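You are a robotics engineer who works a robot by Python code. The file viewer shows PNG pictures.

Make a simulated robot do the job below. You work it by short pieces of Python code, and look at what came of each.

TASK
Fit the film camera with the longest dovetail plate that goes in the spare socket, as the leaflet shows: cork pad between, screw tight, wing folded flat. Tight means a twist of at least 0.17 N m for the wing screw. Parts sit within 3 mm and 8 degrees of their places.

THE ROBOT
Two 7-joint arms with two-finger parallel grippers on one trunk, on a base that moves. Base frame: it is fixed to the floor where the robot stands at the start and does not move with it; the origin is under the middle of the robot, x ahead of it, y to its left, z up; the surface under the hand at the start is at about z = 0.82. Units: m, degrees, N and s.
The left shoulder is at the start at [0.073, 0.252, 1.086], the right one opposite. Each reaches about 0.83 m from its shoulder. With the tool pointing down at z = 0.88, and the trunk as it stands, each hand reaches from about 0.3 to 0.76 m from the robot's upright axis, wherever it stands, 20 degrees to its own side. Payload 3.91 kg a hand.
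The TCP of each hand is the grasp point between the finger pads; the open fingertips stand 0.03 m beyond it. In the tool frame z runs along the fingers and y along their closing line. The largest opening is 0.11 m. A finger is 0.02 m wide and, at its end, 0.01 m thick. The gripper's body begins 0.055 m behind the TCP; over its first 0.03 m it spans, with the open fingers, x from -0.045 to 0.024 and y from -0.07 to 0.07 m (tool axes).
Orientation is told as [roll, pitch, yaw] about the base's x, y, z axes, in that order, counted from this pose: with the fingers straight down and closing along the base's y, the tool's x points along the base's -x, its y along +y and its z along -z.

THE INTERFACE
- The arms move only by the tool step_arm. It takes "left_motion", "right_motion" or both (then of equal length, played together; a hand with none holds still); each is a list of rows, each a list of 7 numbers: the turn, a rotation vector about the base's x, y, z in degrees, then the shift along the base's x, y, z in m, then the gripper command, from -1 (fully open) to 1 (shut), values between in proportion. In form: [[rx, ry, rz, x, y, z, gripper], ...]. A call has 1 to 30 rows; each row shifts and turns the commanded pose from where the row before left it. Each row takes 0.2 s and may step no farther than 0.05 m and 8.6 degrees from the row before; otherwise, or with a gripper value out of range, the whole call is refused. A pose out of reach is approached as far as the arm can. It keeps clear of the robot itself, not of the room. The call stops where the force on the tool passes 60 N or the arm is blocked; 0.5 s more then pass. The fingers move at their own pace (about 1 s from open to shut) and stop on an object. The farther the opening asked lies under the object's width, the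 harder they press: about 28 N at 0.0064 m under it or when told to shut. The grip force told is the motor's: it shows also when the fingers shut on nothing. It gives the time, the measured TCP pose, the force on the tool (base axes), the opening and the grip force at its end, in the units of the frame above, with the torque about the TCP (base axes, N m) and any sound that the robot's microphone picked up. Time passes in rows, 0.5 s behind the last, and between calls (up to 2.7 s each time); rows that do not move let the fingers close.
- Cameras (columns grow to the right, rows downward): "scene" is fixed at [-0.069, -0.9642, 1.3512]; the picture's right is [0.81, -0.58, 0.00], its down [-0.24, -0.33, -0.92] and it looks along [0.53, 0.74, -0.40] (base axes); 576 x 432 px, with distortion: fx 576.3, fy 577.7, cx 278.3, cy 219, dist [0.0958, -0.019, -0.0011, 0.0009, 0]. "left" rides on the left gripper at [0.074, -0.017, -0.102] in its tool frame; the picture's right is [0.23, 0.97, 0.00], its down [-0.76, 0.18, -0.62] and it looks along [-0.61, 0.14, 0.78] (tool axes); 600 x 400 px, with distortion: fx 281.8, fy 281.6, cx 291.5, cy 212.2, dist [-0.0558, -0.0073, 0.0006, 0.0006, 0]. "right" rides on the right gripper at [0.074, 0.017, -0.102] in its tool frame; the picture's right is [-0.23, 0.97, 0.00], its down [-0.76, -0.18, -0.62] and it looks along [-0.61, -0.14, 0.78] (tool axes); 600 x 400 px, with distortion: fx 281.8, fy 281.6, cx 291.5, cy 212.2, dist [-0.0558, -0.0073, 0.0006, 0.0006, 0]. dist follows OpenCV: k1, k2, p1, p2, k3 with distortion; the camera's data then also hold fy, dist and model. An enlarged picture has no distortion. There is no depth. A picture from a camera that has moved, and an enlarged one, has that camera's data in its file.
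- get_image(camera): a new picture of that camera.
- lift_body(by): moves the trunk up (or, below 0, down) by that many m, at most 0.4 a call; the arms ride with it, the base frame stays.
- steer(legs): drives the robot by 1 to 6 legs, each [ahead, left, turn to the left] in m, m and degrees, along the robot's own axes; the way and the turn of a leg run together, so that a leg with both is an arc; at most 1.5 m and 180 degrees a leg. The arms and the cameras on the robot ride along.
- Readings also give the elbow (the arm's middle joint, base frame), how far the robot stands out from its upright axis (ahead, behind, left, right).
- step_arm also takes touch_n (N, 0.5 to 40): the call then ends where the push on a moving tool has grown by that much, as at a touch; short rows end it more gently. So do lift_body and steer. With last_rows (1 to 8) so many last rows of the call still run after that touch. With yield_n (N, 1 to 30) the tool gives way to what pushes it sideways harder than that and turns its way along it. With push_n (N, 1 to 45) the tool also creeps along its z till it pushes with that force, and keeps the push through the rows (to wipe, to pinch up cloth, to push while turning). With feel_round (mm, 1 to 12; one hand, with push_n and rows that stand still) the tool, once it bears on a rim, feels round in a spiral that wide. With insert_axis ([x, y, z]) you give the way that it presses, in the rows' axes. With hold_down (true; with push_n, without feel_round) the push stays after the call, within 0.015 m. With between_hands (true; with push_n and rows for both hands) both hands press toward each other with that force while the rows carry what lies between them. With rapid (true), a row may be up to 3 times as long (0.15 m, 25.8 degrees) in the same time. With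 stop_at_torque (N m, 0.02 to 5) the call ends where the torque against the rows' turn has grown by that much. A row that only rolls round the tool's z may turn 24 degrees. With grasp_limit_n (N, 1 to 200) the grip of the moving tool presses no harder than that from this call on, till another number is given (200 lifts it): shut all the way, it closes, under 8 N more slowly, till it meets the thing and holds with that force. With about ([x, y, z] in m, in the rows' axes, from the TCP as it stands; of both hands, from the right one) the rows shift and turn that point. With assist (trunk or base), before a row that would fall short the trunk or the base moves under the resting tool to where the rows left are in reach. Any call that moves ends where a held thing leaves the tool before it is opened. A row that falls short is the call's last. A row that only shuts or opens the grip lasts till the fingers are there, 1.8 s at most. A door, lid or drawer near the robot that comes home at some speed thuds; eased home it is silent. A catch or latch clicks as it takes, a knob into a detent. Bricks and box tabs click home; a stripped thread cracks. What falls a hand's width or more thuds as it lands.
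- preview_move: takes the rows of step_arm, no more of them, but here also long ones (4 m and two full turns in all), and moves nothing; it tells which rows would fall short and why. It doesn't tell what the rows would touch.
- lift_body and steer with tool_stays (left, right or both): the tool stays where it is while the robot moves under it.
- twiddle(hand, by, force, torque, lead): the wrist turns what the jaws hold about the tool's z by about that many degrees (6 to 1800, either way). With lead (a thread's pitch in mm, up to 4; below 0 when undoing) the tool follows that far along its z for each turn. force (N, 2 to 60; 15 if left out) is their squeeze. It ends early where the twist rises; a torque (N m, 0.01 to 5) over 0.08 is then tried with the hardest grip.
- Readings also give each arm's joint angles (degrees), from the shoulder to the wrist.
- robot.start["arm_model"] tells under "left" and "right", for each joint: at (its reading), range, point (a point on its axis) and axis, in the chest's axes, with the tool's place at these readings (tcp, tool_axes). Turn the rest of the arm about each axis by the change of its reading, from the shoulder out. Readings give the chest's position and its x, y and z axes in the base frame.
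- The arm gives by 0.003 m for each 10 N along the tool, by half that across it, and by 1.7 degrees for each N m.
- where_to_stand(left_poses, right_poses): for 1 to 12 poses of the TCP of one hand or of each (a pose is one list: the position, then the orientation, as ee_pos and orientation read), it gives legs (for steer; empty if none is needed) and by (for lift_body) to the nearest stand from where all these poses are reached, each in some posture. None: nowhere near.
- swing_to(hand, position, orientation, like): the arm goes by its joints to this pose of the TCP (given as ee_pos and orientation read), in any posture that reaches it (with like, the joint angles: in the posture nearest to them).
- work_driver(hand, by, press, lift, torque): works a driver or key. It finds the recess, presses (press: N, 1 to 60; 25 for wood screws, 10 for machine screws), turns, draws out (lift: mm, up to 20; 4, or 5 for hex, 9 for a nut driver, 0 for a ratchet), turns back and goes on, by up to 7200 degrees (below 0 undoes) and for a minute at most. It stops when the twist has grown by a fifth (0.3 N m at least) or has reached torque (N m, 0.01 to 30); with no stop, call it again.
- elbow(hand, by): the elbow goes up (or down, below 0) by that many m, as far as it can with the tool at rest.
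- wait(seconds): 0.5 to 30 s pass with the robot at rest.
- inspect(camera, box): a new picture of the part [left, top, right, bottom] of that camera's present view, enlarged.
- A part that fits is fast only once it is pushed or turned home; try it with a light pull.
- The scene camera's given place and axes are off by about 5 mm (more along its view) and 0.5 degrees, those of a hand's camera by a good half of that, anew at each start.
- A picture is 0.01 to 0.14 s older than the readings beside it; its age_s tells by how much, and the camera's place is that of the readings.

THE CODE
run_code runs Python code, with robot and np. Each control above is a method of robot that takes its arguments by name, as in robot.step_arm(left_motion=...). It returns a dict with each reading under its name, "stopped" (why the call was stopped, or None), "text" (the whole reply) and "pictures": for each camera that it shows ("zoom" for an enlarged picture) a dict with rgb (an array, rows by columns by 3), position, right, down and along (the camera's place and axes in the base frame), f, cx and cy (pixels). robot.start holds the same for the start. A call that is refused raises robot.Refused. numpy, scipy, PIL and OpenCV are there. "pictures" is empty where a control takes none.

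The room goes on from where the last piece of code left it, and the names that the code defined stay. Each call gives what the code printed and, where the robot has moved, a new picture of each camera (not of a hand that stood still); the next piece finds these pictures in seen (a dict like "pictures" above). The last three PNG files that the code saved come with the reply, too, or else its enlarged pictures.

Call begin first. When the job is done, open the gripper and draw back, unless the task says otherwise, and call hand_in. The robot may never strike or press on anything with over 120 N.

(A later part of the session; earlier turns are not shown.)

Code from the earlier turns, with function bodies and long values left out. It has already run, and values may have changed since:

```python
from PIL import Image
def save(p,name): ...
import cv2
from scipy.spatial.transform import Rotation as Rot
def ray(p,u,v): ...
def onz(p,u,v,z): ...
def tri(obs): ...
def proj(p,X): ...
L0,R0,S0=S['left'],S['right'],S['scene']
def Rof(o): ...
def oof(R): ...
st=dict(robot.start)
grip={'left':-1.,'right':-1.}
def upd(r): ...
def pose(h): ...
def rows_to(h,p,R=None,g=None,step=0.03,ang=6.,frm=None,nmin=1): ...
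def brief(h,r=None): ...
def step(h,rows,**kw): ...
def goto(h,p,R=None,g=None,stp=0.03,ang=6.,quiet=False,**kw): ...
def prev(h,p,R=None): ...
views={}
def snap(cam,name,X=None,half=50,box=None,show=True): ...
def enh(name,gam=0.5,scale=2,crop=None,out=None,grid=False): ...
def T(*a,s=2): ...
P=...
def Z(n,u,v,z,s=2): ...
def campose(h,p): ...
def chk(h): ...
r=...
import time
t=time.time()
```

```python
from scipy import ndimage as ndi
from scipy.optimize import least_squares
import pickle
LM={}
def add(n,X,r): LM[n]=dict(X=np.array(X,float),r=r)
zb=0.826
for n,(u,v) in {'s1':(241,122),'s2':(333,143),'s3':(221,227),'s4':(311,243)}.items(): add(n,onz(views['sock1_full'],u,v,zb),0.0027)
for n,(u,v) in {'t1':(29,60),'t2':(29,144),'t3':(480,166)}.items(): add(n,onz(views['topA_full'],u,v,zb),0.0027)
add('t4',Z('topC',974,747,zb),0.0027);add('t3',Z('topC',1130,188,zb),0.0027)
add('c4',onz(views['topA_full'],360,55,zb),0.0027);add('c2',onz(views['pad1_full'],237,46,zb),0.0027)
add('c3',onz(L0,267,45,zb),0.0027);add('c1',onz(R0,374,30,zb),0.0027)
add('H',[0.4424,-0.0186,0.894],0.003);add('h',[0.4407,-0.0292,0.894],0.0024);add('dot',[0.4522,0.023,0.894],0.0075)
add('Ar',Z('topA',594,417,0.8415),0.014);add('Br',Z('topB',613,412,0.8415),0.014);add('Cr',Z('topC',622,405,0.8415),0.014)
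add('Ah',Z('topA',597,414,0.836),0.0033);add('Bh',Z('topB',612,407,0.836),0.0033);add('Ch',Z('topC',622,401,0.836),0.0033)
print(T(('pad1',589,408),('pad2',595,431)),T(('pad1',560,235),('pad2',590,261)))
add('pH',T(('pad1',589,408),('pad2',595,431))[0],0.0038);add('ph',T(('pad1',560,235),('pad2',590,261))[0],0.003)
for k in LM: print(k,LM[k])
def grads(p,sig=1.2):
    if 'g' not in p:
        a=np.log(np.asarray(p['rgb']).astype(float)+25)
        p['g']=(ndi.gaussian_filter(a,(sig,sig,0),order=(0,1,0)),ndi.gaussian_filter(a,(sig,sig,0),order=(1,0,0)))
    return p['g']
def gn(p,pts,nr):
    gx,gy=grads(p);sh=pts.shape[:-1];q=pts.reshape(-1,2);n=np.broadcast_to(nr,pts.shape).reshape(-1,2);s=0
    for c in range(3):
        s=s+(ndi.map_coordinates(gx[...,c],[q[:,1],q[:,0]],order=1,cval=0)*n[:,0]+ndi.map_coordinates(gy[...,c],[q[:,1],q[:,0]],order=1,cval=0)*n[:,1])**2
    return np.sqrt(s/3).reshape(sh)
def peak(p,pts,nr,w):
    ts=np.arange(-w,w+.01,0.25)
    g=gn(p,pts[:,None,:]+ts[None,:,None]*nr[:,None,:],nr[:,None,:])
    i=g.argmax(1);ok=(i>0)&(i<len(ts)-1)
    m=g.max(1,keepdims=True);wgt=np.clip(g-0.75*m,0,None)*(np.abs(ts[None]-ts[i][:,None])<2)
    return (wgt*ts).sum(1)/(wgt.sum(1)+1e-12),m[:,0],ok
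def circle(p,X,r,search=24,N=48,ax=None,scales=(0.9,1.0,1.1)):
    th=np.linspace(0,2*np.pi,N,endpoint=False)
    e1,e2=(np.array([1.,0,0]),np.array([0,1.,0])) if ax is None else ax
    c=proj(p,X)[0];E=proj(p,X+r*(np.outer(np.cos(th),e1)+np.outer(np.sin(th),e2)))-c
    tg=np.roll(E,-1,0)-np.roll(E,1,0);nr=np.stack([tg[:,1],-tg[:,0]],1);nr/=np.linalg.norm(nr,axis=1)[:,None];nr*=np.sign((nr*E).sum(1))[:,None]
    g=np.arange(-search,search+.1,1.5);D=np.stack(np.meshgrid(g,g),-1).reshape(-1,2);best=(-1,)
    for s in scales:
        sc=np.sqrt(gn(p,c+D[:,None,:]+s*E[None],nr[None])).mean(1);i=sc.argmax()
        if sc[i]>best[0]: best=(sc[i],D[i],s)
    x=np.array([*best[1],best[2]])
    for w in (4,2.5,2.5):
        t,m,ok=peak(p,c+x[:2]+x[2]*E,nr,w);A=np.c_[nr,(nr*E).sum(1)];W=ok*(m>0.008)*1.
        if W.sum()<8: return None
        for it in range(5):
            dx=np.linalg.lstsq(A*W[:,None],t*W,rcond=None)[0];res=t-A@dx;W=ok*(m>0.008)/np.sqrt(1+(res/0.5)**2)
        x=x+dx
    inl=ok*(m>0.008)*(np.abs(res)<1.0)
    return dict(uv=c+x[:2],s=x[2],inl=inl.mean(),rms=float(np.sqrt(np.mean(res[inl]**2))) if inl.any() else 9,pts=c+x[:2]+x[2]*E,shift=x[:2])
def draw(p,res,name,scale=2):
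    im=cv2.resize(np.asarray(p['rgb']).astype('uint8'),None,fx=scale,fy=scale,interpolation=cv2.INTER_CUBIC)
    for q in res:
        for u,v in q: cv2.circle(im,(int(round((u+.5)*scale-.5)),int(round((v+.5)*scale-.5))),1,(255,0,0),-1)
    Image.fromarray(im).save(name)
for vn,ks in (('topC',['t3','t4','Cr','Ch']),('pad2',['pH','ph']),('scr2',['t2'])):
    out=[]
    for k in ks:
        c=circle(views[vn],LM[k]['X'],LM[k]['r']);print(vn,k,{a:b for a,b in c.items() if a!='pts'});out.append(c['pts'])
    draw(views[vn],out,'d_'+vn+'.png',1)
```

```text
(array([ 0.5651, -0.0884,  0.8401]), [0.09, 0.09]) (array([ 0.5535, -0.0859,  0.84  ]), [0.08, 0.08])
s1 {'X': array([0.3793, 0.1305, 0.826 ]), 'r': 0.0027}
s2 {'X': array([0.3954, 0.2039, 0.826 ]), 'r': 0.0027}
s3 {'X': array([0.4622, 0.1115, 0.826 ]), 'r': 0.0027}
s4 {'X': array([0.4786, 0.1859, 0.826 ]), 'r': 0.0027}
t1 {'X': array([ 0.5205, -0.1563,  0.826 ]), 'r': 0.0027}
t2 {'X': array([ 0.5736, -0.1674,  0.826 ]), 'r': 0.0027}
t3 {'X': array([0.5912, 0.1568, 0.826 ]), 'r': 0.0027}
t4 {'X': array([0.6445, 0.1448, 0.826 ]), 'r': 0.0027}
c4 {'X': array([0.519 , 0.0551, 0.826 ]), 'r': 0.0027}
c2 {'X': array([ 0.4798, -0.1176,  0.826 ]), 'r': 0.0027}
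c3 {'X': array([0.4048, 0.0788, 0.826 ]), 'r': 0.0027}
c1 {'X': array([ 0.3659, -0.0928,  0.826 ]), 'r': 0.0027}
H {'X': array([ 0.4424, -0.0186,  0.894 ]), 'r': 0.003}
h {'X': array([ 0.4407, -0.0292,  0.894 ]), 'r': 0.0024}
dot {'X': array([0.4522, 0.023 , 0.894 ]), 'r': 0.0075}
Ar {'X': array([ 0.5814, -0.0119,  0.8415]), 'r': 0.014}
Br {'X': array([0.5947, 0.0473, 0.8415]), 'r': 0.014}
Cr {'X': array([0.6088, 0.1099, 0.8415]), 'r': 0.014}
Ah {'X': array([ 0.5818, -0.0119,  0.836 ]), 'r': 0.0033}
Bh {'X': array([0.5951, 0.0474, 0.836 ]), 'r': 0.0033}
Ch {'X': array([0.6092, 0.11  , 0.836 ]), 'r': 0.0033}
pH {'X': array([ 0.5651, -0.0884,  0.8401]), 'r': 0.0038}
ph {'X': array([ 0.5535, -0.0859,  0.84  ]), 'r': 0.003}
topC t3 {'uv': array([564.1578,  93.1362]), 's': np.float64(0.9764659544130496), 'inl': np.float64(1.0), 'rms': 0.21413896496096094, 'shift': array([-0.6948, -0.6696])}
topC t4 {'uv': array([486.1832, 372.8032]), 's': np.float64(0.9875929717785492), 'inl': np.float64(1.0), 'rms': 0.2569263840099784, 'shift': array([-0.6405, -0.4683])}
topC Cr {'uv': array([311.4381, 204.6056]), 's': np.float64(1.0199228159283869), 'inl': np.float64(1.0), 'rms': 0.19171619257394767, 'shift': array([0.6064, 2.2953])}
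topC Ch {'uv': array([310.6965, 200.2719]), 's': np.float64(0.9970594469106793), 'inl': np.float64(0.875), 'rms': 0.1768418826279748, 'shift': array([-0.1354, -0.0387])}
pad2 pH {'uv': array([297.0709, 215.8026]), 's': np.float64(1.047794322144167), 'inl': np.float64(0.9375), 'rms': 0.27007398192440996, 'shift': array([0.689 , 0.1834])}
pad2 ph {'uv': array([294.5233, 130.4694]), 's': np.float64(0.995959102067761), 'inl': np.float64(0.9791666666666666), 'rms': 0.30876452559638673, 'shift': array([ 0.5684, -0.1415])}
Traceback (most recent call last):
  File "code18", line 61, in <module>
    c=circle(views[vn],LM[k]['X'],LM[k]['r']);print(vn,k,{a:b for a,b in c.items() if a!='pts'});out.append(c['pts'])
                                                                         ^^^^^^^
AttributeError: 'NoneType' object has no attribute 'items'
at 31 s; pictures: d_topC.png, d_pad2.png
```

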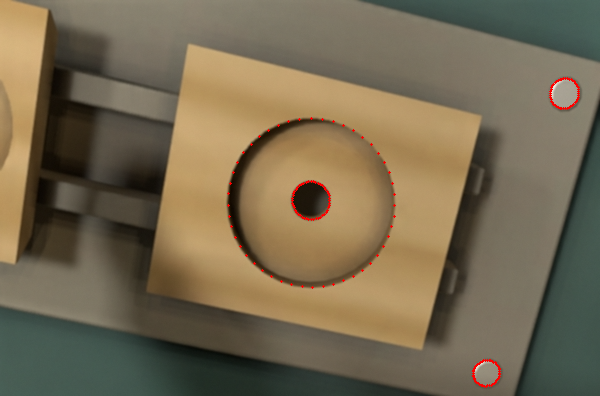

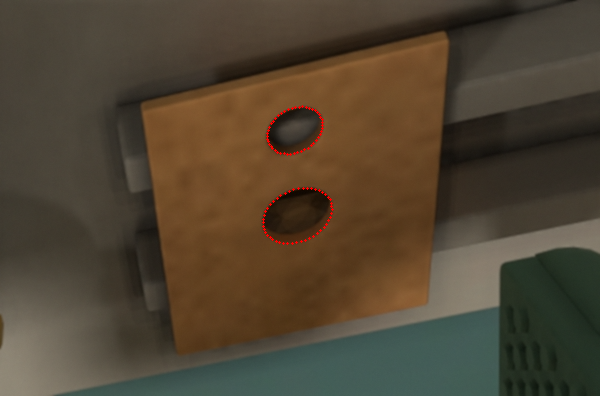

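```python
MASK={'left':np.array([(191,131),(172,128),(155,152),(138,154),(85,210),(60,215),(30,270),(55,295),(0,365),(0,400),(600,400),(553,400),(523,345),(487,282),(440,213),(410,178),(394,176),(381,203),(408,272),(160,230),(190,165)],np.float32),
'right':np.array([(178,174),(191,174),(202,202),(172,273),(437,232),(400,165),(398,130),(415,127),(437,150),(455,151),(515,216),(545,240),(551,295),(600,365),(600,400),(28,400),(55,347),(90,281),(105,275),(142,213),(160,203)],np.float32)}
stations=[]
def capture(h,keys=None,bw=150,bh=100,mask=True):
    full=robot.get_image(camera=h)['pictures'][h]
    todo={}
    for k,l in LM.items():
        if keys is not None and k not in keys: continue
        d=(l['X']-full['position'])@full['along']
        if d<0.05: continue
        if np.linalg.norm(l['X']-full['position'])>1.6*d: continue
        u,v=proj(full,l['X'])[0];m=l['r']*282/d*1.3+7
        if not(m<u<600-m and m<v<400-m): continue
        if mask and cv2.pointPolygonTest(MASK[h],(float(u),float(v)),True)>-(m-5): continue
        todo[k]=(u,v,m)
    s=dict(h=h,full=full,tiles=[],ee=pose(h),obs={},tk={})
    while todo:
        k0=min(todo,key=lambda k:todo[k][0]);u0,v0,m0=todo[k0];best=(-1,)
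        for l in np.linspace(u0-m0,u0+m0-bw,7):
            for t in np.linspace(v0-m0,v0+m0-bh,7):
                l2=int(np.clip(l,0,600-bw));t2=int(np.clip(t,0,400-bh))
                ks=[k for k,(u,v,m) in todo.items() if l2+m-1.5<=u<=l2+bw-m+1.5 and t2+m-1.5<=v<=t2+bh-m+1.5]
                sc=len(ks)-0.0001*sum(abs(todo[k][0]-l2-bw/2)+abs(todo[k][1]-t2-bh/2) for k in ks)
                if sc>best[0]: best=(sc,l2,t2,ks)
        _,l2,t2,ks=best
        if k0 not in ks: ks=ks+[k0]
        z=robot.inspect(camera=h,box=[l2,t2,l2+bw,t2+bh])['pictures']['zoom'];s['tiles'].append(z)
        for k in ks: s['tk'][k]=len(s['tiles'])-1;todo.pop(k)
    return s
def detect(s,search=24,corr=None):
    s['obs']={}
    for k,i in s['tk'].items():
        p=s['tiles'][i] if corr is None else corr(s,s['tiles'][i])
        if corr is not None: grads(s['tiles'][i]);p['g']=s['tiles'][i]['g']
        c=circle(p,LM[k]['X'],LM[k]['r'],search)
        if c and c['inl']>0.7 and 0.8<c['s']<1.2:
            c['n']=np.array([(c['uv'][0]-p['cx'])/p['f'],(c['uv'][1]-p['cy'])/p['f']]);c['f']=p['f'];s['obs'][k]=c
    for t in s['tiles']: t.pop('g',None)
def station(h,p=None,o=None):
    if p is not None:
        goto(h,p,Rof(o),quiet=True);step(h,[[0,0,0,0,0,0,grip[h]]]*2);brief(h)
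    s=capture(h);detect(s);stations.append(s)
    print(len(stations)-1,len(s['tiles']),'tiles',{k:(round(c['s'],2),tuple(np.round(c['shift']).astype(int).tolist())) for k,c in s['obs'].items()},'missed',[k for k in s['tk'] if k not in s['obs']])
t=time.time()
station('right')
station('right',[0.56,-0.10,0.95],[0,15,-12])
station('right',[0.52,-0.08,0.98],[0,10,-60])
print(time.time()-t)
```

```text
0 3 tiles {'t1': (np.float64(1.02), (-33, 27)), 't2': (np.float64(0.98), (-27, 25)), 'pH': (np.float64(1.04), (0, 1)), 'ph': (np.float64(0.99), (0, 0))} missed ['Ar', 'Ah']
right t 33.2 pos [ 0.5589 -0.1     0.9505] ori [0.3, 15.1, -11.9] F [-0.1, 0.2, 0.1] T [0.02, -0.01, -0.02] open 0.11 gf 0.0 stopped None
1 4 tiles {'t1': (np.float64(1.0), (-18, 4)), 't2': (np.float64(1.04), (-18, 11)), 'pH': (np.float64(1.03), (6, -8)), 'ph': (np.float64(1.01), (6, -7)), 'c2': (np.float64(1.01), (8, -6)), 'c4': (np.float64(1.01), (7, -7)), 'Br': (np.float64(1.05), (10, 6)), 'Bh': (np.float64(1.05), (9, 5)), 'Ch': (np.float64(1.05), (22, 3))} missed []
right t 36.0 pos [ 0.5211 -0.0803  0.98  ] ori [-0.2, 10.2, -60.1] F [0.4, 1.1, -0.3] T [-0.01, 0.01, 0.02] open 0.11 gf 0.0 stopped None
2 4 tiles {'c1': (np.float64(1.01), (5, 6)), 'H': (np.float64(1.12), (-8, 11)), 'h': (np.float64(1.14), (-14, 17)), 't1': (np.float64(1.01), (-7, 26)), 'c2': (np.float64(1.0), (1, 7)), 'pH': (np.float64(0.99), (-3, 6)), 'ph': (np.float64(0.99), (-3, 6)), 'Ar': (np.float64(1.03), (3, 22)), 'Ah': (np.float64(0.87), (-1, 21))} missed ['t2']
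18.61483073234558
at 36 s; pictures: scene, right, 117_zoom.png, 118_zoom.png, 119_zoom.png
```

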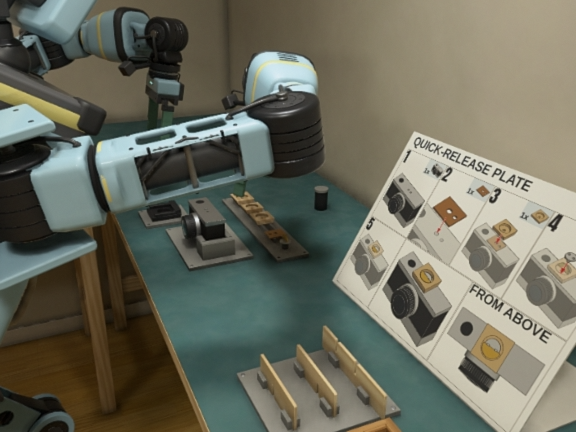

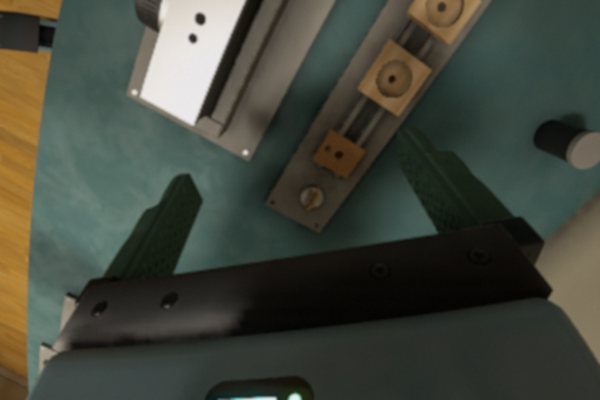

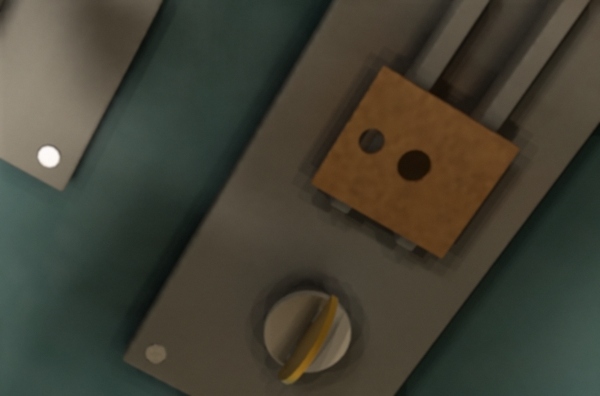

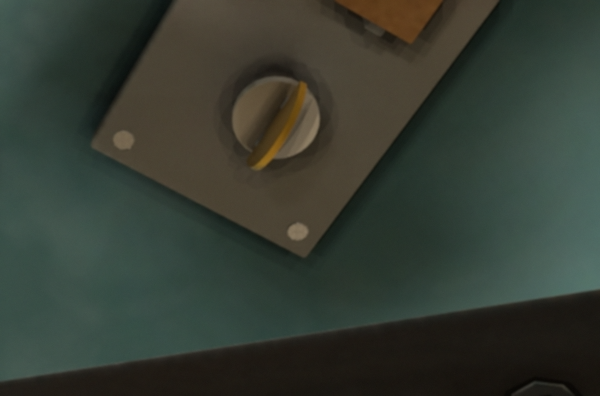

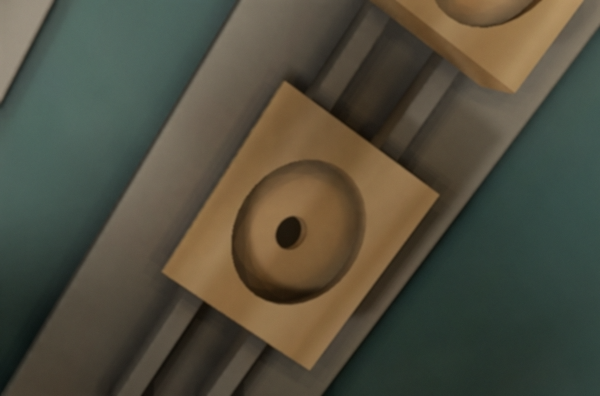

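```python
station('right',[0.50,-0.04,0.98],[0,5,-100])
station('right',[0.47,-0.03,0.98],[0,20,-12])
station('right',[0.50,-0.02,1.00],[0,10,30])
station('right',[0.55,-0.04,0.96],[0,0,55])
station('right',[0.52,-0.03,0.97],[0,-20,-12])
station('right',[0.52,0.02,1.02],[0,10,-12])
print(st['right_joint angles'])
goto('right',[0.45,-0.22,1.02],Rof([0,5,-12]))
```

```text
right t 38.4 pos [ 0.5003 -0.0374  0.9789] ori [0.0, 4.9, -99.9] F [-0.1, -0.6, 0.0] T [-0.02, -0.01, -0.01] open 0.11 gf 0.3 stopped None
3 4 tiles {'c3': (np.float64(1.01), (-3, -5)), 'c2': (np.float64(1.1), (0, 1)), 'H': (np.float64(1.12), (-8, 9)), 'h': (np.float64(1.13), (-9, 17)), 't1': (np.float64(0.98), (3, 20)), 't2': (np.float64(0.98), (8, 22)), 'pH': (np.float64(0.98), (-4, -2)), 'ph': (np.float64(0.99), (-4, -1)), 'Ar': (np.float64(1.04), (10, 12)), 'Ah': (np.float64(0.89), (5, 12))} missed ['dot']
right t 42.2 pos [ 0.4695 -0.0306  0.9817] ori [0.1, 19.7, -12.2] F [-0.6, 0.0, -0.1] T [-0.01, -0.02, 0.01] open 0.11 gf 0.1 stopped None
4 6 tiles {'c1': (np.float64(1.01), (5, -5)), 'H': (np.float64(1.11), (-1, -6)), 'h': (np.float64(1.13), (-10, -8)), 't1': (np.float64(1.0), (-19, 0)), 'c2': (np.float64(1.03), (1, -5)), 's3': (np.float64(0.99), (7, 3)), 'c3': (np.float64(1.01), (8, -8))} missed ['dot', 't3', 's4']
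right t 44.8 pos [ 0.5004 -0.0201  0.9995] ori [-0.3, 10.3, 30.1] F [0.3, 0.0, 0.4] T [-0.01, 0.04, -0.01] open 0.11 gf 0.2 stopped None
5 6 tiles {'pH': (np.float64(1.0), (-4, -8)), 'ph': (np.float64(0.99), (-5, -8)), 'c2': (np.float64(1.0), (-7, -7)), 'H': (np.float64(1.12), (-5, -9)), 'h': (np.float64(1.15), (-11, -18)), 'Ar': (np.float64(1.04), (-15, 4)), 'Br': (np.float64(1.04), (-12, 5)), 'Ah': (np.float64(1.02), (-14, 3)), 'Bh': (np.float64(1.01), (-12, 4)), 's3': (np.float64(0.99), (-4, 4)), 'c3': (np.float64(1.0), (3, -5)), 's2': (np.float64(1.0), (2, 2)), 's1': (np.float64(1.0), (-1, -2))} missed ['t1', 't2', 'c4', 'dot', 's4']
right t 46.7 pos [ 0.5476 -0.0395  0.9594] ori [0.3, 0.0, 55.2] F [0.0, -0.5, 0.7] T [-0.01, 0.02, -0.01] open 0.11 gf 0.0 stopped None
6 5 tiles {'pH': (np.float64(1.0), (4, -1)), 'ph': (np.float64(0.99), (4, -1)), 'Ar': (np.float64(1.04), (-7, 10)), 'Br': (np.float64(1.04), (-5, 12)), 'Ah': (np.float64(1.04), (-6, 9)), 'Bh': (np.float64(1.04), (-4, 10)), 'H': (np.float64(1.16), (19, 5)), 's1': (np.float64(0.98), (7, 9))} missed ['t2', 'c4', 'c3', 's3', 'dot', 's2']
right t 49.9 pos [ 0.5245 -0.0311  0.9705] ori [0.2, -20.2, -12.3] F [-0.5, 0.0, -0.2] T [0.01, 0.01, 0.02] open 0.11 gf 0.1 stopped None
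7 4 tiles {'t1': (np.float64(0.98), (-15, 11)), 'c2': (np.float64(1.04), (7, 6)), 'ph': (np.float64(0.99), (3, -3)), 'pH': (np.float64(1.02), (3, -3)), 'Ar': (np.float64(1.02), (-2, 23)), 'Br': (np.float64(1.02), (-4, 25)), 'Ah': (np.float64(1.0), (-3, 22)), 'Bh': (np.float64(1.01), (-4, 24)), 't3': (np.float64(0.97), (2, 10)), 'Cr': (np.float64(1.02), (2, 20)), 'Ch': (np.float64(1.0), (2, 19))} missed ['t2', 't4']
right t 52.3 pos [0.5201 0.0212 1.0222] ori [-0.2, 9.9, -11.8] F [-1.0, 1.3, -0.2] T [0.01, 0.02, -0.01] open 0.11 gf 0.0 stopped None
8 6 tiles {'c1': (np.float64(1.01), (0, -2)), 'H': (np.float64(1.11), (-9, -2)), 'h': (np.float64(1.12), (-17, -3)), 'c2': (np.float64(0.99), (-2, -2)), 'pH': (np.float64(1.01), (0, -5)), 'ph': (np.float64(0.98), (0, -5)), 'c4': (np.float64(1.01), (-4, -4)), 'Ar': (np.float64(1.03), (-8, 9)), 'Br': (np.float64(1.04), (-7, 10)), 'Bh': (np.float64(1.01), (-8, 8)), 's3': (np.float64(1.0), (3, 5))} missed ['t1', 'Ah', 'dot', 't3']
[129.0, 4.5, -82.1, 69.5, -74.8, 103.0, -100.1]
right t 54.6 pos [ 0.4492 -0.2213  1.0178] ori [0.0, 5.3, -12.1] F [0.3, 0.6, -0.3] T [-0.02, 0.02, -0.03] open 0.11 gf 0.0 stopped None
at 55 s; pictures: scene, right, 167_zoom.png, 168_zoom.png, 169_zoom.png
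```

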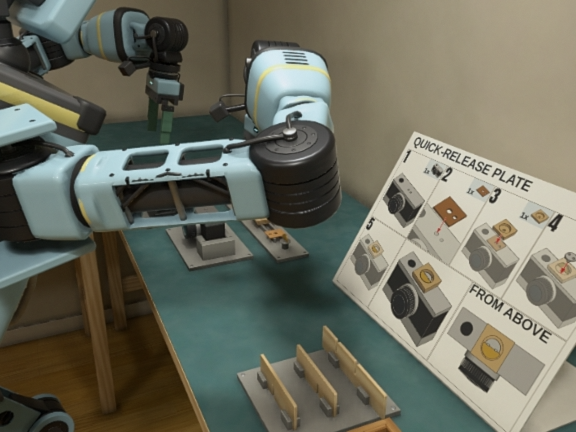

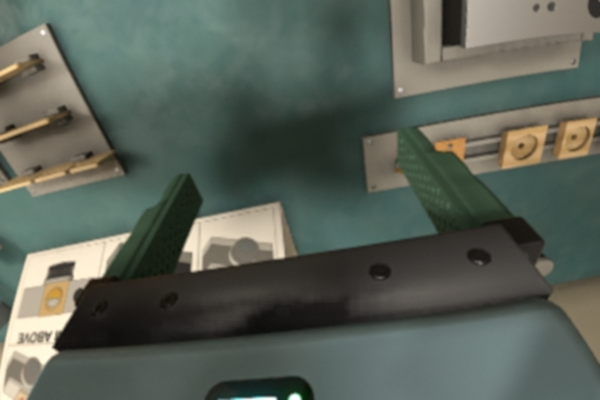

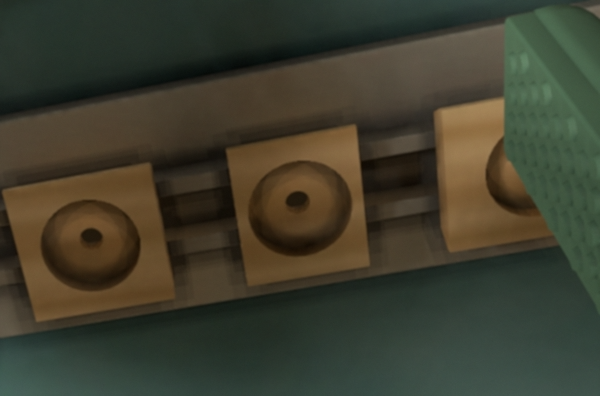

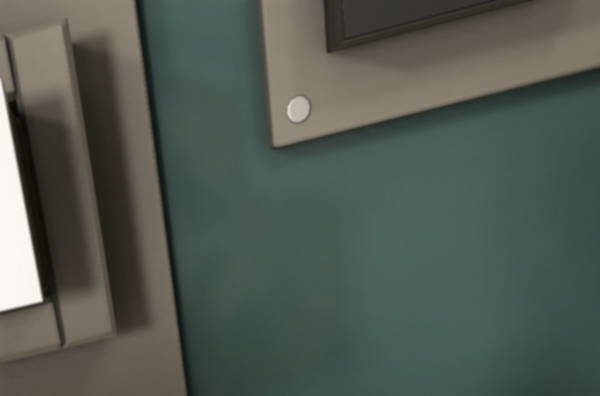

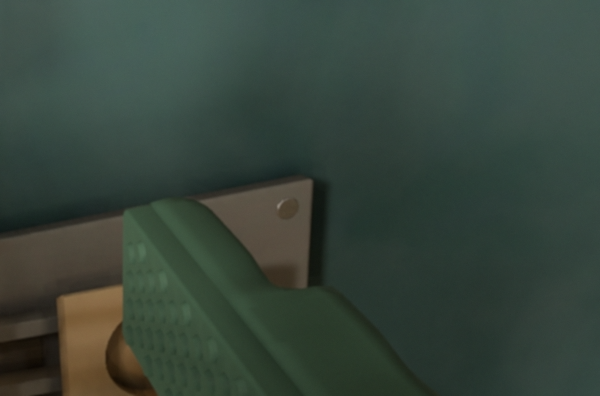

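```python
LM['H']['r']=0.00335;LM['h']['r']=0.0027;LM['dot']['r']=0.009
station('left',[0.49,0.12,1.01],[0,15,-12])
station('left',[0.44,0.15,0.94],[0,15,-12])
station('left',[0.46,0.02,0.99],[0,15,-12])
station('left',[0.50,0.05,0.99],[0,5,35])
print(st['left_joint angles'])
station('left',[0.53,0.10,0.97],[0,5,78])
station('left',[0.48,0.13,0.98],[0,0,120])
print(st['left_joint angles'])
station('left',[0.54,0.06,0.97],[0,-20,20])
station('left',[0.59,0.06,0.94],[0,10,-5])
station('left',[0.46,0.14,0.95],[0,-15,-12])
print(st['left_joint angles'])
```

```text
left t 56.3 pos [0.4895 0.1215 1.0124] ori [0.3, 14.7, -12.0] F [-0.1, -0.8, -0.6] T [0.02, 0.0, -0.03] open 0.1101 gf 0.0 stopped None
9 7 tiles {'c2': (np.float64(1.0), (16, -7)), 'H': (np.float64(0.97), (6, -5)), 'h': (np.float64(1.0), (0, -10)), 's3': (np.float64(0.98), (7, 4)), 'c4': (np.float64(0.98), (5, -9)), 'dot': (np.float64(0.99), (4, -8)), 'Bh': (np.float64(0.97), (-5, -2)), 'Ch': (np.float64(0.97), (-1, -1)), 's1': (np.float64(1.0), (7, 5)), 'c3': (np.float64(0.98), (14, -1)), 's4': (np.float64(0.99), (3, 4)), 's2': (np.float64(0.99), (6, 6))} missed ['t1', 't2', 't3']
left t 58.1 pos [0.4379 0.1494 0.9392] ori [-0.2, 15.1, -12.0] F [0.0, 0.4, 0.0] T [0.01, -0.03, -0.01] open 0.1101 gf 0.1 stopped None
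10 4 tiles {'s1': (np.float64(0.98), (3, 12)), 'c3': (np.float64(0.98), (14, 3)), 's3': (np.float64(0.97), (5, 6)), 's2': (np.float64(0.99), (-2, 12))} missed ['pH', 's4']
left t 60.0 pos [0.4611 0.0203 0.9883] ori [0.0, 15.4, -11.8] F [-0.5, -1.2, -0.7] T [0.02, -0.01, -0.03] open 0.1101 gf 0.1 stopped None
11 5 tiles {'c1': (np.float64(0.99), (13, 6)), 'H': (np.float64(0.97), (2, -1)), 'h': (np.float64(1.0), (-4, -6)), 'dot': (np.float64(0.98), (-1, -4)), 's1': (np.float64(0.99), (-6, 6)), 's2': (np.float64(0.98), (-7, 7)), 'c3': (np.float64(0.98), (2, 0)), 's3': (np.float64(0.98), (-4, 4))} missed ['c4', 's4', 't3']
left t 62.5 pos [0.4997 0.0505 0.9907] ori [0.2, 4.8, 35.0] F [0.0, -0.9, 0.2] T [0.04, -0.01, 0.01] open 0.1101 gf 0.1 stopped None
12 5 tiles {'pH': (np.float64(0.99), (24, -2)), 't3': (np.float64(1.0), (3, -8)), 'Br': (np.float64(1.03), (-1, -7)), 'Cr': (np.float64(1.03), (0, -4)), 'Bh': (np.float64(1.0), (-1, -7)), 'Ch': (np.float64(0.99), (1, -4)), 's3': (np.float64(0.98), (-3, 1)), 'c4': (np.float64(0.98), (8, -9)), 'c3': (np.float64(0.98), (4, 4)), 'dot': (np.float64(0.99), (10, -4)), 's1': (np.float64(0.98), (-5, 1)), 's2': (np.float64(0.98), (-6, 0))} missed ['ph']
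[138.9, 20.3, -97.5, 92.0, -68.6, 87.2, -74.8]
left t 65.0 pos [0.528  0.1015 0.9701] ori [-0.5, 5.2, 78.0] F [0.7, -0.2, 0.1] T [-0.01, 0.01, -0.01] open 0.1101 gf 0.1 stopped None
13 3 tiles {'c4': (np.float64(0.98), (19, 9)), 'Br': (np.float64(1.03), (16, -1)), 'Bh': (np.float64(1.02), (17, -1)), 's1': (np.float64(0.99), (-1, 6)), 's3': (np.float64(0.98), (0, 7)), 'c3': (np.float64(0.99), (2, 15))} missed ['s4', 't3']
left t 67.5 pos [0.4799 0.1281 0.9791] ori [0.4, -0.4, 119.6] F [-0.2, -0.7, -0.6] T [0.01, -0.01, 0.01] open 0.1101 gf 0.0 stopped None
14 4 tiles {'t3': (np.float64(0.97), (29, 11)), 's1': (np.float64(1.01), (5, 1)), 's4': (np.float64(0.98), (9, -2)), 's3': (np.float64(0.98), (6, 3)), 'c3': (np.float64(0.98), (2, 10)), 'dot': (np.float64(0.97), (18, 23))} missed ['s2']
[147.5, 31.3, -109.5, 105.5, -68.6, 80.1, 8.0]
left t 71.8 pos [0.5404 0.0593 0.9723] ori [-0.2, -19.7, 20.4] F [0.0, -0.2, -0.2] T [0.0, -0.01, 0.0] open 0.1101 gf 0.0 stopped None
15 4 tiles {'Ar': (np.float64(1.02), (-4, 11)), 'Ah': (np.float64(1.01), (-4, 9)), 'Bh': (np.float64(1.02), (-5, 6)), 'Br': (np.float64(1.02), (-7, 8)), 'Cr': (np.float64(1.02), (-3, 8)), 'Ch': (np.float64(1.0), (-3, 8)), 't4': (np.float64(0.96), (-2, 1)), 's4': (np.float64(1.07), (-15, 11))} missed ['t3']
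left t 74.1 pos [0.5906 0.0623 0.9388] ori [-0.3, 10.1, -5.0] F [0.8, 0.3, 0.0] T [-0.02, 0.03, 0.01] open 0.1101 gf 0.0 stopped None
16 4 tiles {'Ah': (np.float64(1.01), (-8, 1)), 'pH': (np.float64(1.01), (26, -2)), 'ph': (np.float64(0.97), (27, 0)), 'Br': (np.float64(1.03), (-10, 3)), 'Cr': (np.float64(1.03), (-6, 4)), 'Bh': (np.float64(1.02), (-10, 1)), 'Ch': (np.float64(1.03), (-5, 3)), 'c4': (np.float64(0.99), (1, -1)), 't3': (np.float64(1.14), (-5, -2))} missed ['t4']
left t 76.2 pos [0.4623 0.1394 0.9515] ori [0.2, -15.3, -12.2] F [-0.1, -0.2, -0.5] T [0.01, 0.0, 0.01] open 0.1101 gf 0.1 stopped None
17 4 tiles {'H': (np.float64(0.96), (15, 24)), 'dot': (np.float64(0.96), (3, 20)), 'ph': (np.float64(0.93), (19, -5)), 'c4': (np.float64(0.98), (4, 1)), 'pH': (np.float64(0.97), (20, -7)), 'Br': (np.float64(1.01), (-6, 11)), 'Cr': (np.float64(1.01), (-5, 11)), 'Bh': (np.float64(0.96), (-7, 11)), 'Ch': (np.float64(0.96), (-6, 11)), 's3': (np.float64(0.97), (6, 22))} missed ['t2', 't3', 't4', 's4']
[140.5, 40.3, -103.6, 123.0, -92.2, 76.3, -109.4]
at 76 s; pictures: scene, left, 236_zoom.png, 237_zoom.png, 238_zoom.png
```

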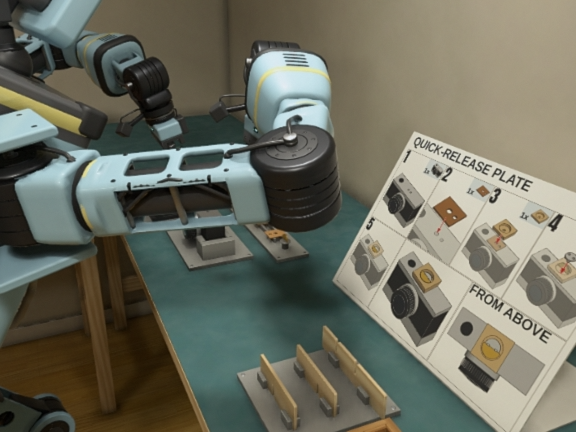

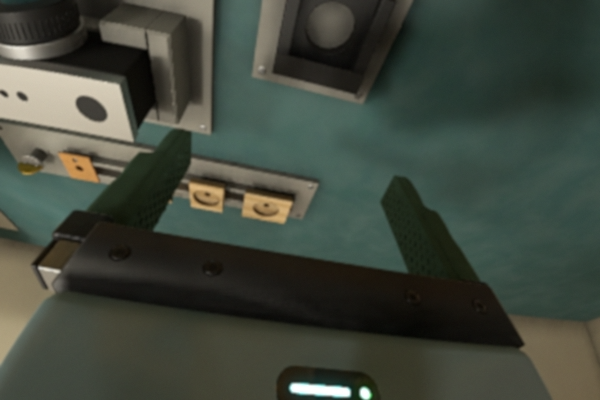

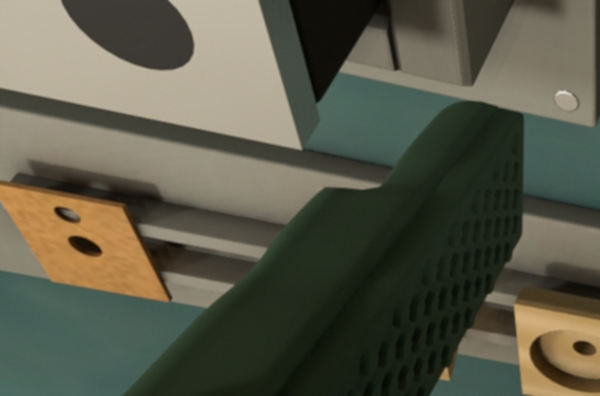

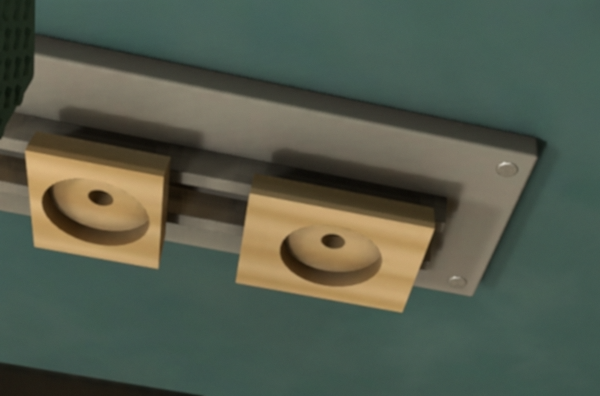

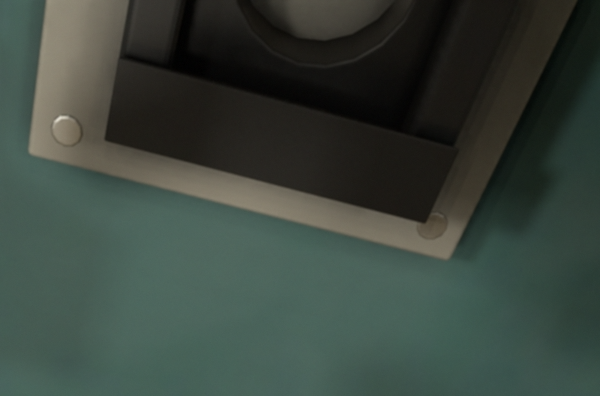

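```python
def Rcam(p):
    M=np.stack([p['right'],p['down'],p['along']],1);U,_,Vt=np.linalg.svd(M);return U@Vt
MNT={'left':np.zeros(7),'right':np.zeros(7)}   # shift(3, cam axes), rotvec(3), focal scale
def truepose(h,p,d=None,m=None):
    m=MNT[h] if m is None else m
    R=Rcam(p);c=np.array(p['position'])+R@m[:3];R=R@Rot.from_rotvec(m[3:6]).as_matrix()
    if d is not None:
        c=c+d[:3];R=Rot.from_rotvec(d[3:]).as_matrix()@R
    return c,R
def corrected(h,p,d=None):
    c,R=truepose(h,p,d);q={k:v for k,v in p.items() if k!='g'}
    q.update(position=c,right=R[:,0],down=R[:,1],along=R[:,2],f=p['f']*(1+MNT[h][6]))
    if 'fy' in p:q['fy']=p['fy']*(1+MNT[h][6])
    return q
def BA(sts,fs=0.005):
    keys=[k for k in LM if sum(k in s['obs'] for s in sts)>=2];ki={k:i for i,k in enumerate(keys)};nk=len(keys)
    x0=np.r_[MNT['left'],MNT['right'],np.concatenate([LM[k]['X'] for k in keys]),np.concatenate([s.get('d',np.zeros(6)) for s in sts])]
    def res(x,full=False):
        m={'left':x[:7],'right':x[7:14]};X=x[14:14+3*nk].reshape(-1,3);D=x[14+3*nk:].reshape(-1,6);out=[];info=[]
        for j,s in enumerate(sts):
            c,R=truepose(s['h'],s['full'],D[j],m[s['h']])
            ks=[k for k in s['obs'] if k in ki]
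            q=(X[[ki[k] for k in ks]]-c)@R
            e=(q[:,:2]/q[:,2:]*(1+m[s['h']][6])-np.array([s['obs'][k]['n'] for k in ks]))*1128
            info+= [(j,k,ee) for k,ee in zip(ks,e)]
            e=e/0.4;nn=np.linalg.norm(e,axis=1,keepdims=True)+1e-9
            out.append((e*np.sqrt(2*np.log1p(nn**2/4)*2)/nn).ravel())
        out.append((D/np.array([.0006]*3+[.002]*3)).ravel())
        for h in m: out.append(m[h]/np.array([.003]*3+[.006]*3+[fs]))
        return info if full else np.concatenate(out)
    sol=least_squares(res,x0,x_scale=1e-3,max_nfev=60);x=sol.x
    MNT['left']=x[:7];MNT['right']=x[7:14]
    for k in keys: LM[k]['X']=x[14+3*ki[k]:17+3*ki[k]].copy()
    for j,s in enumerate(sts): s['d']=x[14+3*nk+6*j:20+3*nk+6*j].copy()
    info=res(x,True);E=np.array([np.linalg.norm(e) for _,_,e in info])
    sd=np.sqrt(np.diag(np.linalg.inv(sol.jac.T@sol.jac)))
    print('median px',np.median(E),'n',len(E),'bad',[(j,k,round(float(np.linalg.norm(e)),1)) for j,k,e in info if np.linalg.norm(e)>1.5])
    for i,h in enumerate(MNT): print(h,MNT[h]*1000,sd[7*i:7*i+7]*1000)
    D=x[14+3*nk:].reshape(-1,6);print('station rms',np.sqrt((D**2).mean(0))*1000)
    return keys,sd
keys,sd=BA(stations)
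cf=lambda s,p: corrected(s['h'],p,s['d'])
for s in stations: detect(s,search=6,corr=cf)
for s in stations:
    for k,c in s['obs'].items(): c['n']=c['n']*(1+MNT[s['h']][6])
keys,sd=BA(stations)
for i,k in enumerate(keys):
    sc=np.median([s['obs'][k]['s'] for s in stations if k in s['obs']])
    print(k,LM[k]['X'],'r',round(LM[k]['r']*sc*1000,2),sum(k in s['obs'] for s in stations),sd[14+3*i:17+3*i]*1000)
```

```text
median px 0.19002831916316992 n 156 bad [(2, 'Ah', 2.6), (3, 'c2', 1.8), (3, 'Ah', 3.3)]
left [-1.24    1.9672 -6.3592  0.4227  0.2172 -4.3758 -0.5929] [0.34   0.4871 0.637  1.1114 1.2907 1.4419 1.1133]
right [ 0.1263  0.8027 -1.4551  0.3869 -2.3197 -5.0521  0.3657] [0.3055 0.4662 0.6381 1.0737 1.2302 1.407  1.2625]
station rms [0.5101 0.6463 0.494  1.2552 0.8789 0.8155]
median px 0.23102629184943263 n 188 bad [(2, 'Ah', 2.7), (3, 'c2', 1.8), (3, 'Ah', 3.3), (6, 'c4', 1.6), (9, 't3', 2.0)]
left [-1.4528  1.869  -6.1823  0.6192  0.9143 -4.2389 -0.6186] [0.322  0.4684 0.616  1.0139 1.2238 1.409  0.943 ]
right [ 0.1539  0.6868 -1.1527  0.4735 -2.2417 -5.5987  0.1546] [0.297  0.4518 0.6107 0.9708 1.1806 1.3661 0.9343]
station rms [0.5186 0.6257 0.529  1.3802 0.8603 0.7638]
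s1 [0.3794 0.129  0.8287] r 2.71 8 [0.3947 0.3823 0.8075]
s2 [0.3957 0.2031 0.8288] r 2.7 6 [0.4265 0.4786 0.8305]
s3 [0.4632 0.1105 0.8286] r 2.68 11 [0.3007 0.3184 0.7838]
s4 [0.4798 0.1847 0.8287] r 2.92 8 [0.349  0.4157 0.7977]
t1 [ 0.5194 -0.1623  0.8291] r 2.7 8 [0.4011 0.5114 0.8308]
t2 [ 0.5742 -0.1747  0.8286] r 2.72 8 [0.445  0.5477 0.8476]
t3 [0.5896 0.1551 0.8297] r 2.68 9 [0.3708 0.4003 0.8136]
t4 [0.6438 0.143  0.8299] r 2.66 3 [0.522  0.4675 0.9142]
c4 [0.5171 0.0536 0.8288] r 2.69 9 [0.2703 0.2769 0.7833]
c2 [ 0.4792 -0.1178  0.829 ] r 2.71 8 [0.3581 0.4193 0.803 ]
c3 [0.404  0.0786 0.8287] r 2.69 9 [0.3435 0.3243 0.7979]
c1 [ 0.3663 -0.0928  0.8292] r 2.71 4 [0.4635 0.4617 0.9368]
H [ 0.4418 -0.0195  0.9007] r 3.25 9 [0.2846 0.2845 0.7159]
h [ 0.4392 -0.0312  0.9007] r 2.68 7 [0.2931 0.2946 0.7252]
dot [0.4509 0.0214 0.901 ] r 8.82 10 [0.2648 0.2635 0.7143]
Ar [ 0.5809 -0.0144  0.8485] r 14.33 8 [0.3127 0.3039 0.765 ]
Br [0.5938 0.044  0.8484] r 14.35 10 [0.3148 0.2982 0.7604]
Cr [0.6079 0.1074 0.8484] r 14.35 5 [0.3616 0.3473 0.7795]
Ah [ 0.5808 -0.0145  0.8432] r 3.3 8 [0.3146 0.3062 0.7694]
Bh [0.5939 0.044  0.843 ] r 3.33 11 [0.3167 0.2998 0.7666]
Ch [0.6079 0.1074 0.843 ] r 3.31 7 [0.3558 0.3461 0.7774]
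pH [ 0.564  -0.0887  0.8405] r 3.85 11 [0.3431 0.3757 0.778 ]
ph [ 0.5524 -0.0862  0.8404] r 2.97 11 [0.333  0.3679 0.7748]
at 76 s; pictures: none, as the robot has not moved
```

```python
for k in keys:
    LM[k]['r']*=np.median([s['obs'][k]['s'] for s in stations if k in s['obs']])
for k in LM:
    if k[0] in 'stc': LM[k]['r']=0.0027
def localize(s,excl=(),verbose=True):
    ks=[k for k in s['obs'] if k not in excl];X=np.array([LM[k]['X'] for k in ks]).reshape(-1,3);N=np.array([s['obs'][k]['n'] for k in ks]).reshape(-1,2)
    def res(d,full=False):
        c,R=truepose(s['h'],s['full'],d);q=(X-c)@R;e=(q[:,:2]/q[:,2:]*(1+MNT[s['h']][6])-N)*1128
        if full: return np.linalg.norm(e,axis=1)
        e=e/0.4;nn=np.linalg.norm(e,axis=1,keepdims=True)+1e-9
        return np.r_[(e*np.sqrt(2*np.log1p(nn**2/4)*2)/nn).ravel(),d/np.array([.0006]*3+[.0015]*3)]
    def res0(d):
        c,R=truepose(s['h'],s['full'],d);q=(X-c)@R;e=(q[:,:2]/q[:,2:]*(1+MNT[s['h']][6])-N)*1128
        return np.r_[e.ravel()/2,d/np.array([.0006]*3+[.0015]*3)]
    d=least_squares(res0,np.zeros(6),x_scale=1e-3).x
    s['d']=least_squares(res,d,x_scale=1e-3).x
    if verbose: print('loc d',s['d']*1000,dict(zip(ks,np.round(res(s['d'],True),1).tolist())))
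def redetect(s,search):
    detect(s,search=search,corr=cf)
    for k,c in s['obs'].items(): c['n']=c['n']*(1+MNT[s['h']][6])
def fixview(n,h):
    z=views[n];s=dict(h=h,full=z,tiles=[z],tk={},d=np.zeros(6))
    for k in LM:
        u,v=proj(corrected(h,z),LM[k]['X'])[0]
        if 12<u<588 and 12<v<384: s['tk'][k]=0
    redetect(s,12);localize(s);views[n+'c']=corrected(h,z,s['d'])
for n in ['sock1','sock2','sock3','sock4','topA','topB','topC','pl1']: fixview(n,'left')
for n in ['pad1','pad2','scr1','scr2','A2']: fixview(n,'right')
A=T(('sock2c',407,41),('sock3c',387,21),('sock4c',266,62));B=T(('sock2c',939,158),('sock3c',1009,178),('sock4c',1187,278))
print(A,B,np.linalg.norm(A[0]-B[0]))
C=T(('sock3c',467,123),('sock4c',393,172));D=T(('sock3c',901,232),('sock4c',1027,317))
print(C,D,np.linalg.norm(C[0]-D[0]))
E=T(('sock2c',308,517),('sock3c',307,549),('sock4c',217,585));F=T(('sock2c',864,612),('sock3c',850,660),('sock4c',929,727))
print(E,F,np.linalg.norm(E[0]-F[0]))
for n,c in (('topAc',[(388,107),(891,230),(783,706),(309,608)]),('topBc',[(456,120),(870,214),(759,688),(367,611)]),('topCc',[(377,88),(963,232),(845,699),(293,583)])):
    Q=np.array([Z(n,u,v,0.8484) for u,v in c]);print(n,Q.mean(0),[round(float(np.linalg.norm(Q[i]-Q[(i+1)%4])*1000),1) for i in range(4)],np.degrees(np.arctan2(*(Q[1]-Q[0]+Q[2]-Q[3])[:2])))
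Q=np.array([Z('pad1c',u,v,0.8405) for u,v in [(311,183),(782,78),(854,624),(416,711)]]);print('pad',Q.mean(0),[round(float(np.linalg.norm(Q[i]-Q[(i+1)%4])*1000),1) for i in range(4)],np.degrees(np.arctan2(*(Q[1]-Q[0]+Q[2]-Q[3])[:2])))
```

```text
loc d [-0.6304  0.2022 -0.5705  0.4568  0.6467 -0.5981] {'s2': 0.3, 's3': 0.8, 's4': 0.5}
loc d [-0.7767  0.6472  0.3132  0.9016  0.9942  0.1813] {'s2': 0.1}
loc d [ 0.739  -0.3335 -0.6635  0.2642 -0.0041 -1.6499] {'s2': 0.2, 's3': 0.2}
loc d [-0.4108 -0.8661 -0.1993 -0.4864  0.4874 -1.1154] {'s3': 0.1}
loc d [-0.4795 -0.6149 -0.0347 -0.7475  0.5615 -0.1143] {'Ar': 0.1, 'Ah': 0.1}
loc d [-0.6996 -1.138  -0.1493 -1.2476  0.7943 -0.1844] {'Br': 0.2, 'Bh': 0.1}
loc d [-0.8061 -0.7148  1.0394  0.3149  1.2249  0.631 ] {'t3': 0.9, 't4': 0.5, 'Cr': 0.7, 'Ch': 0.4}
loc d [-0.5453  0.0487  0.2642  0.1404  0.469  -1.0799] {'Ar': 0.1, 'Br': 0.5, 'Cr': 0.1, 'Bh': 0.5, 'Ch': 0.1}
loc d [-0.857   0.135  -0.1468  0.1648  1.0625 -0.1951] {'pH': 0.2, 'ph': 0.2}
loc d [-0.2205 -0.1349 -0.4291 -0.0676  0.6001 -0.024 ] {'pH': 0.2, 'ph': 0.2}
loc d [0. 0. 0. 0. 0. 0.] {}
loc d [-0.3064 -0.0332 -0.2606  0.1179  0.4605 -0.1973] {'t2': 0.0}
loc d [-0.223  -0.125  -0.4644 -0.3327  0.4328 -0.0025] {'Ar': 0.3, 'Ah': 0.3}
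(array([0.3913, 0.1345, 0.8379]), [0.08, 0.05, 0.13]) (array([0.4041, 0.1935, 0.8382]), [0.08, 0.22, 0.31]) 0.060379531995482974
(array([0.4   , 0.1414, 0.8384]), [0.07, 0.07]) (array([0.4095, 0.1838, 0.8383]), [0.27, 0.27]) 0.043449035821460105
(array([0.4414, 0.1235, 0.8475]), [0.2, 0.24, 0.33]) (array([0.4537, 0.1821, 0.848 ]), [0.22, 0.13, 0.34]) 0.059920305024006026
topAc [ 0.5809 -0.0145  0.8484] [41.7, 41.7, 41.8, 41.8] 12.386900023262239
topBc [0.5938 0.044  0.8484] [34.8, 42.0, 35.1, 41.8] 12.332025451158357
topCc [0.6079 0.1075 0.8484] [49.8, 41.9, 50.0, 41.9] 12.423140026327566
pad [ 0.5641 -0.0887  0.8405] [31.7, 37.7, 31.6, 37.9] 12.013541348231314
at 76 s; pictures: none, as the robot has not moved
```

```python
a=T(('sock2c',468,112),('sock3c',455,140),('sock4c',368,247));b=T(('sock2c',868,198),('sock3c',912,255),('sock4c',1028,398));print(a,b,np.linalg.norm(a[0]-b[0]))
TM={}
for h in ('left','right'):
    ps=[];Rs=[]
    for s in stations:
        if s['h']!=h: continue
        p,R=s['ee'];ps.append(R.T@(s['full']['position']-p));Rs.append(R.T@Rcam(s['full']))
    ps=np.array(ps);Rm=Rot.from_matrix(np.array(Rs)).mean().as_matrix()
    print(h,ps.mean(0),ps.std(0));print(Rm.T)
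    TM[h]=(ps.mean(0),Rm)
goto('left',[0.46,0.22,1.02],Rof([0,0,-12]))
for g in (-1,0,0.6,1):
    step('right',[[0,0,0,0,0,0,g]]*6);brief('right')
    full=robot.get_image(camera='right')['pictures']['right']
    views['fr%g_full'%g]=full
    views['fr%g'%g]=robot.inspect(camera='right',box=[150,100,450,300] if g<=0 else [220,110,370,210])['pictures']['zoom']
    views['fr%g'%g]['open']=st['right_opening']
    if g>=0: enh('fr%g'%g,0.7)
```

```text
(array([0.3997, 0.1409, 0.8447]), [0.11, 0.12, 0.13]) (array([0.4091, 0.1839, 0.8452]), [0.33, 0.2, 0.51]) 0.044009768284375424
left [ 0.0732 -0.0168 -0.1005] [0.001  0.0009 0.0008]
[[ 0.2269  0.9739 -0.0004]
 [-0.762   0.1773 -0.6229]
 [-0.6066  0.1416  0.7823]]
right [ 0.0737  0.0179 -0.1027] [0.0008 0.0012 0.0006]
[[-0.2269  0.9739  0.0002]
 [-0.7614 -0.1773 -0.6236]
 [-0.6073 -0.1417  0.7818]]
left t 77.5 pos [0.4558 0.2224 1.017 ] ori [0.0, 0.0, -11.8] F [-0.8, -0.2, -0.3] T [0.0, -0.03, -0.01] open 0.1101 gf 0.0 stopped None
right t 78.7 pos [ 0.4493 -0.2206  1.0177] ori [0.0, 5.3, -12.1] F [-0.3, 0.3, -0.5] T [-0.03, -0.04, 0.02] open 0.11 gf 0.1 stopped None
right t 80.9 pos [ 0.4493 -0.2206  1.0177] ori [0.0, 5.3, -12.1] F [-0.5, -0.7, 0.5] T [0.01, -0.02, 0.01] open 0.0553 gf 0.0 stopped None
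right t 82.7 pos [ 0.4493 -0.2206  1.0177] ori [0.0, 5.3, -12.1] F [0.4, 0.5, -1.4] T [-0.01, 0.03, 0.01] open 0.0226 gf 0.0 stopped None
right t 84.3 pos [ 0.4493 -0.2206  1.0177] ori [0.0, 5.3, -12.1] F [-0.1, -0.9, 0.5] T [-0.01, 0.03, -0.01] open 0.0 gf 18.9 stopped None
at 84 s; pictures: scene, right, left, fr0_e.png, fr0.6_e.png, fr1_e.png
```

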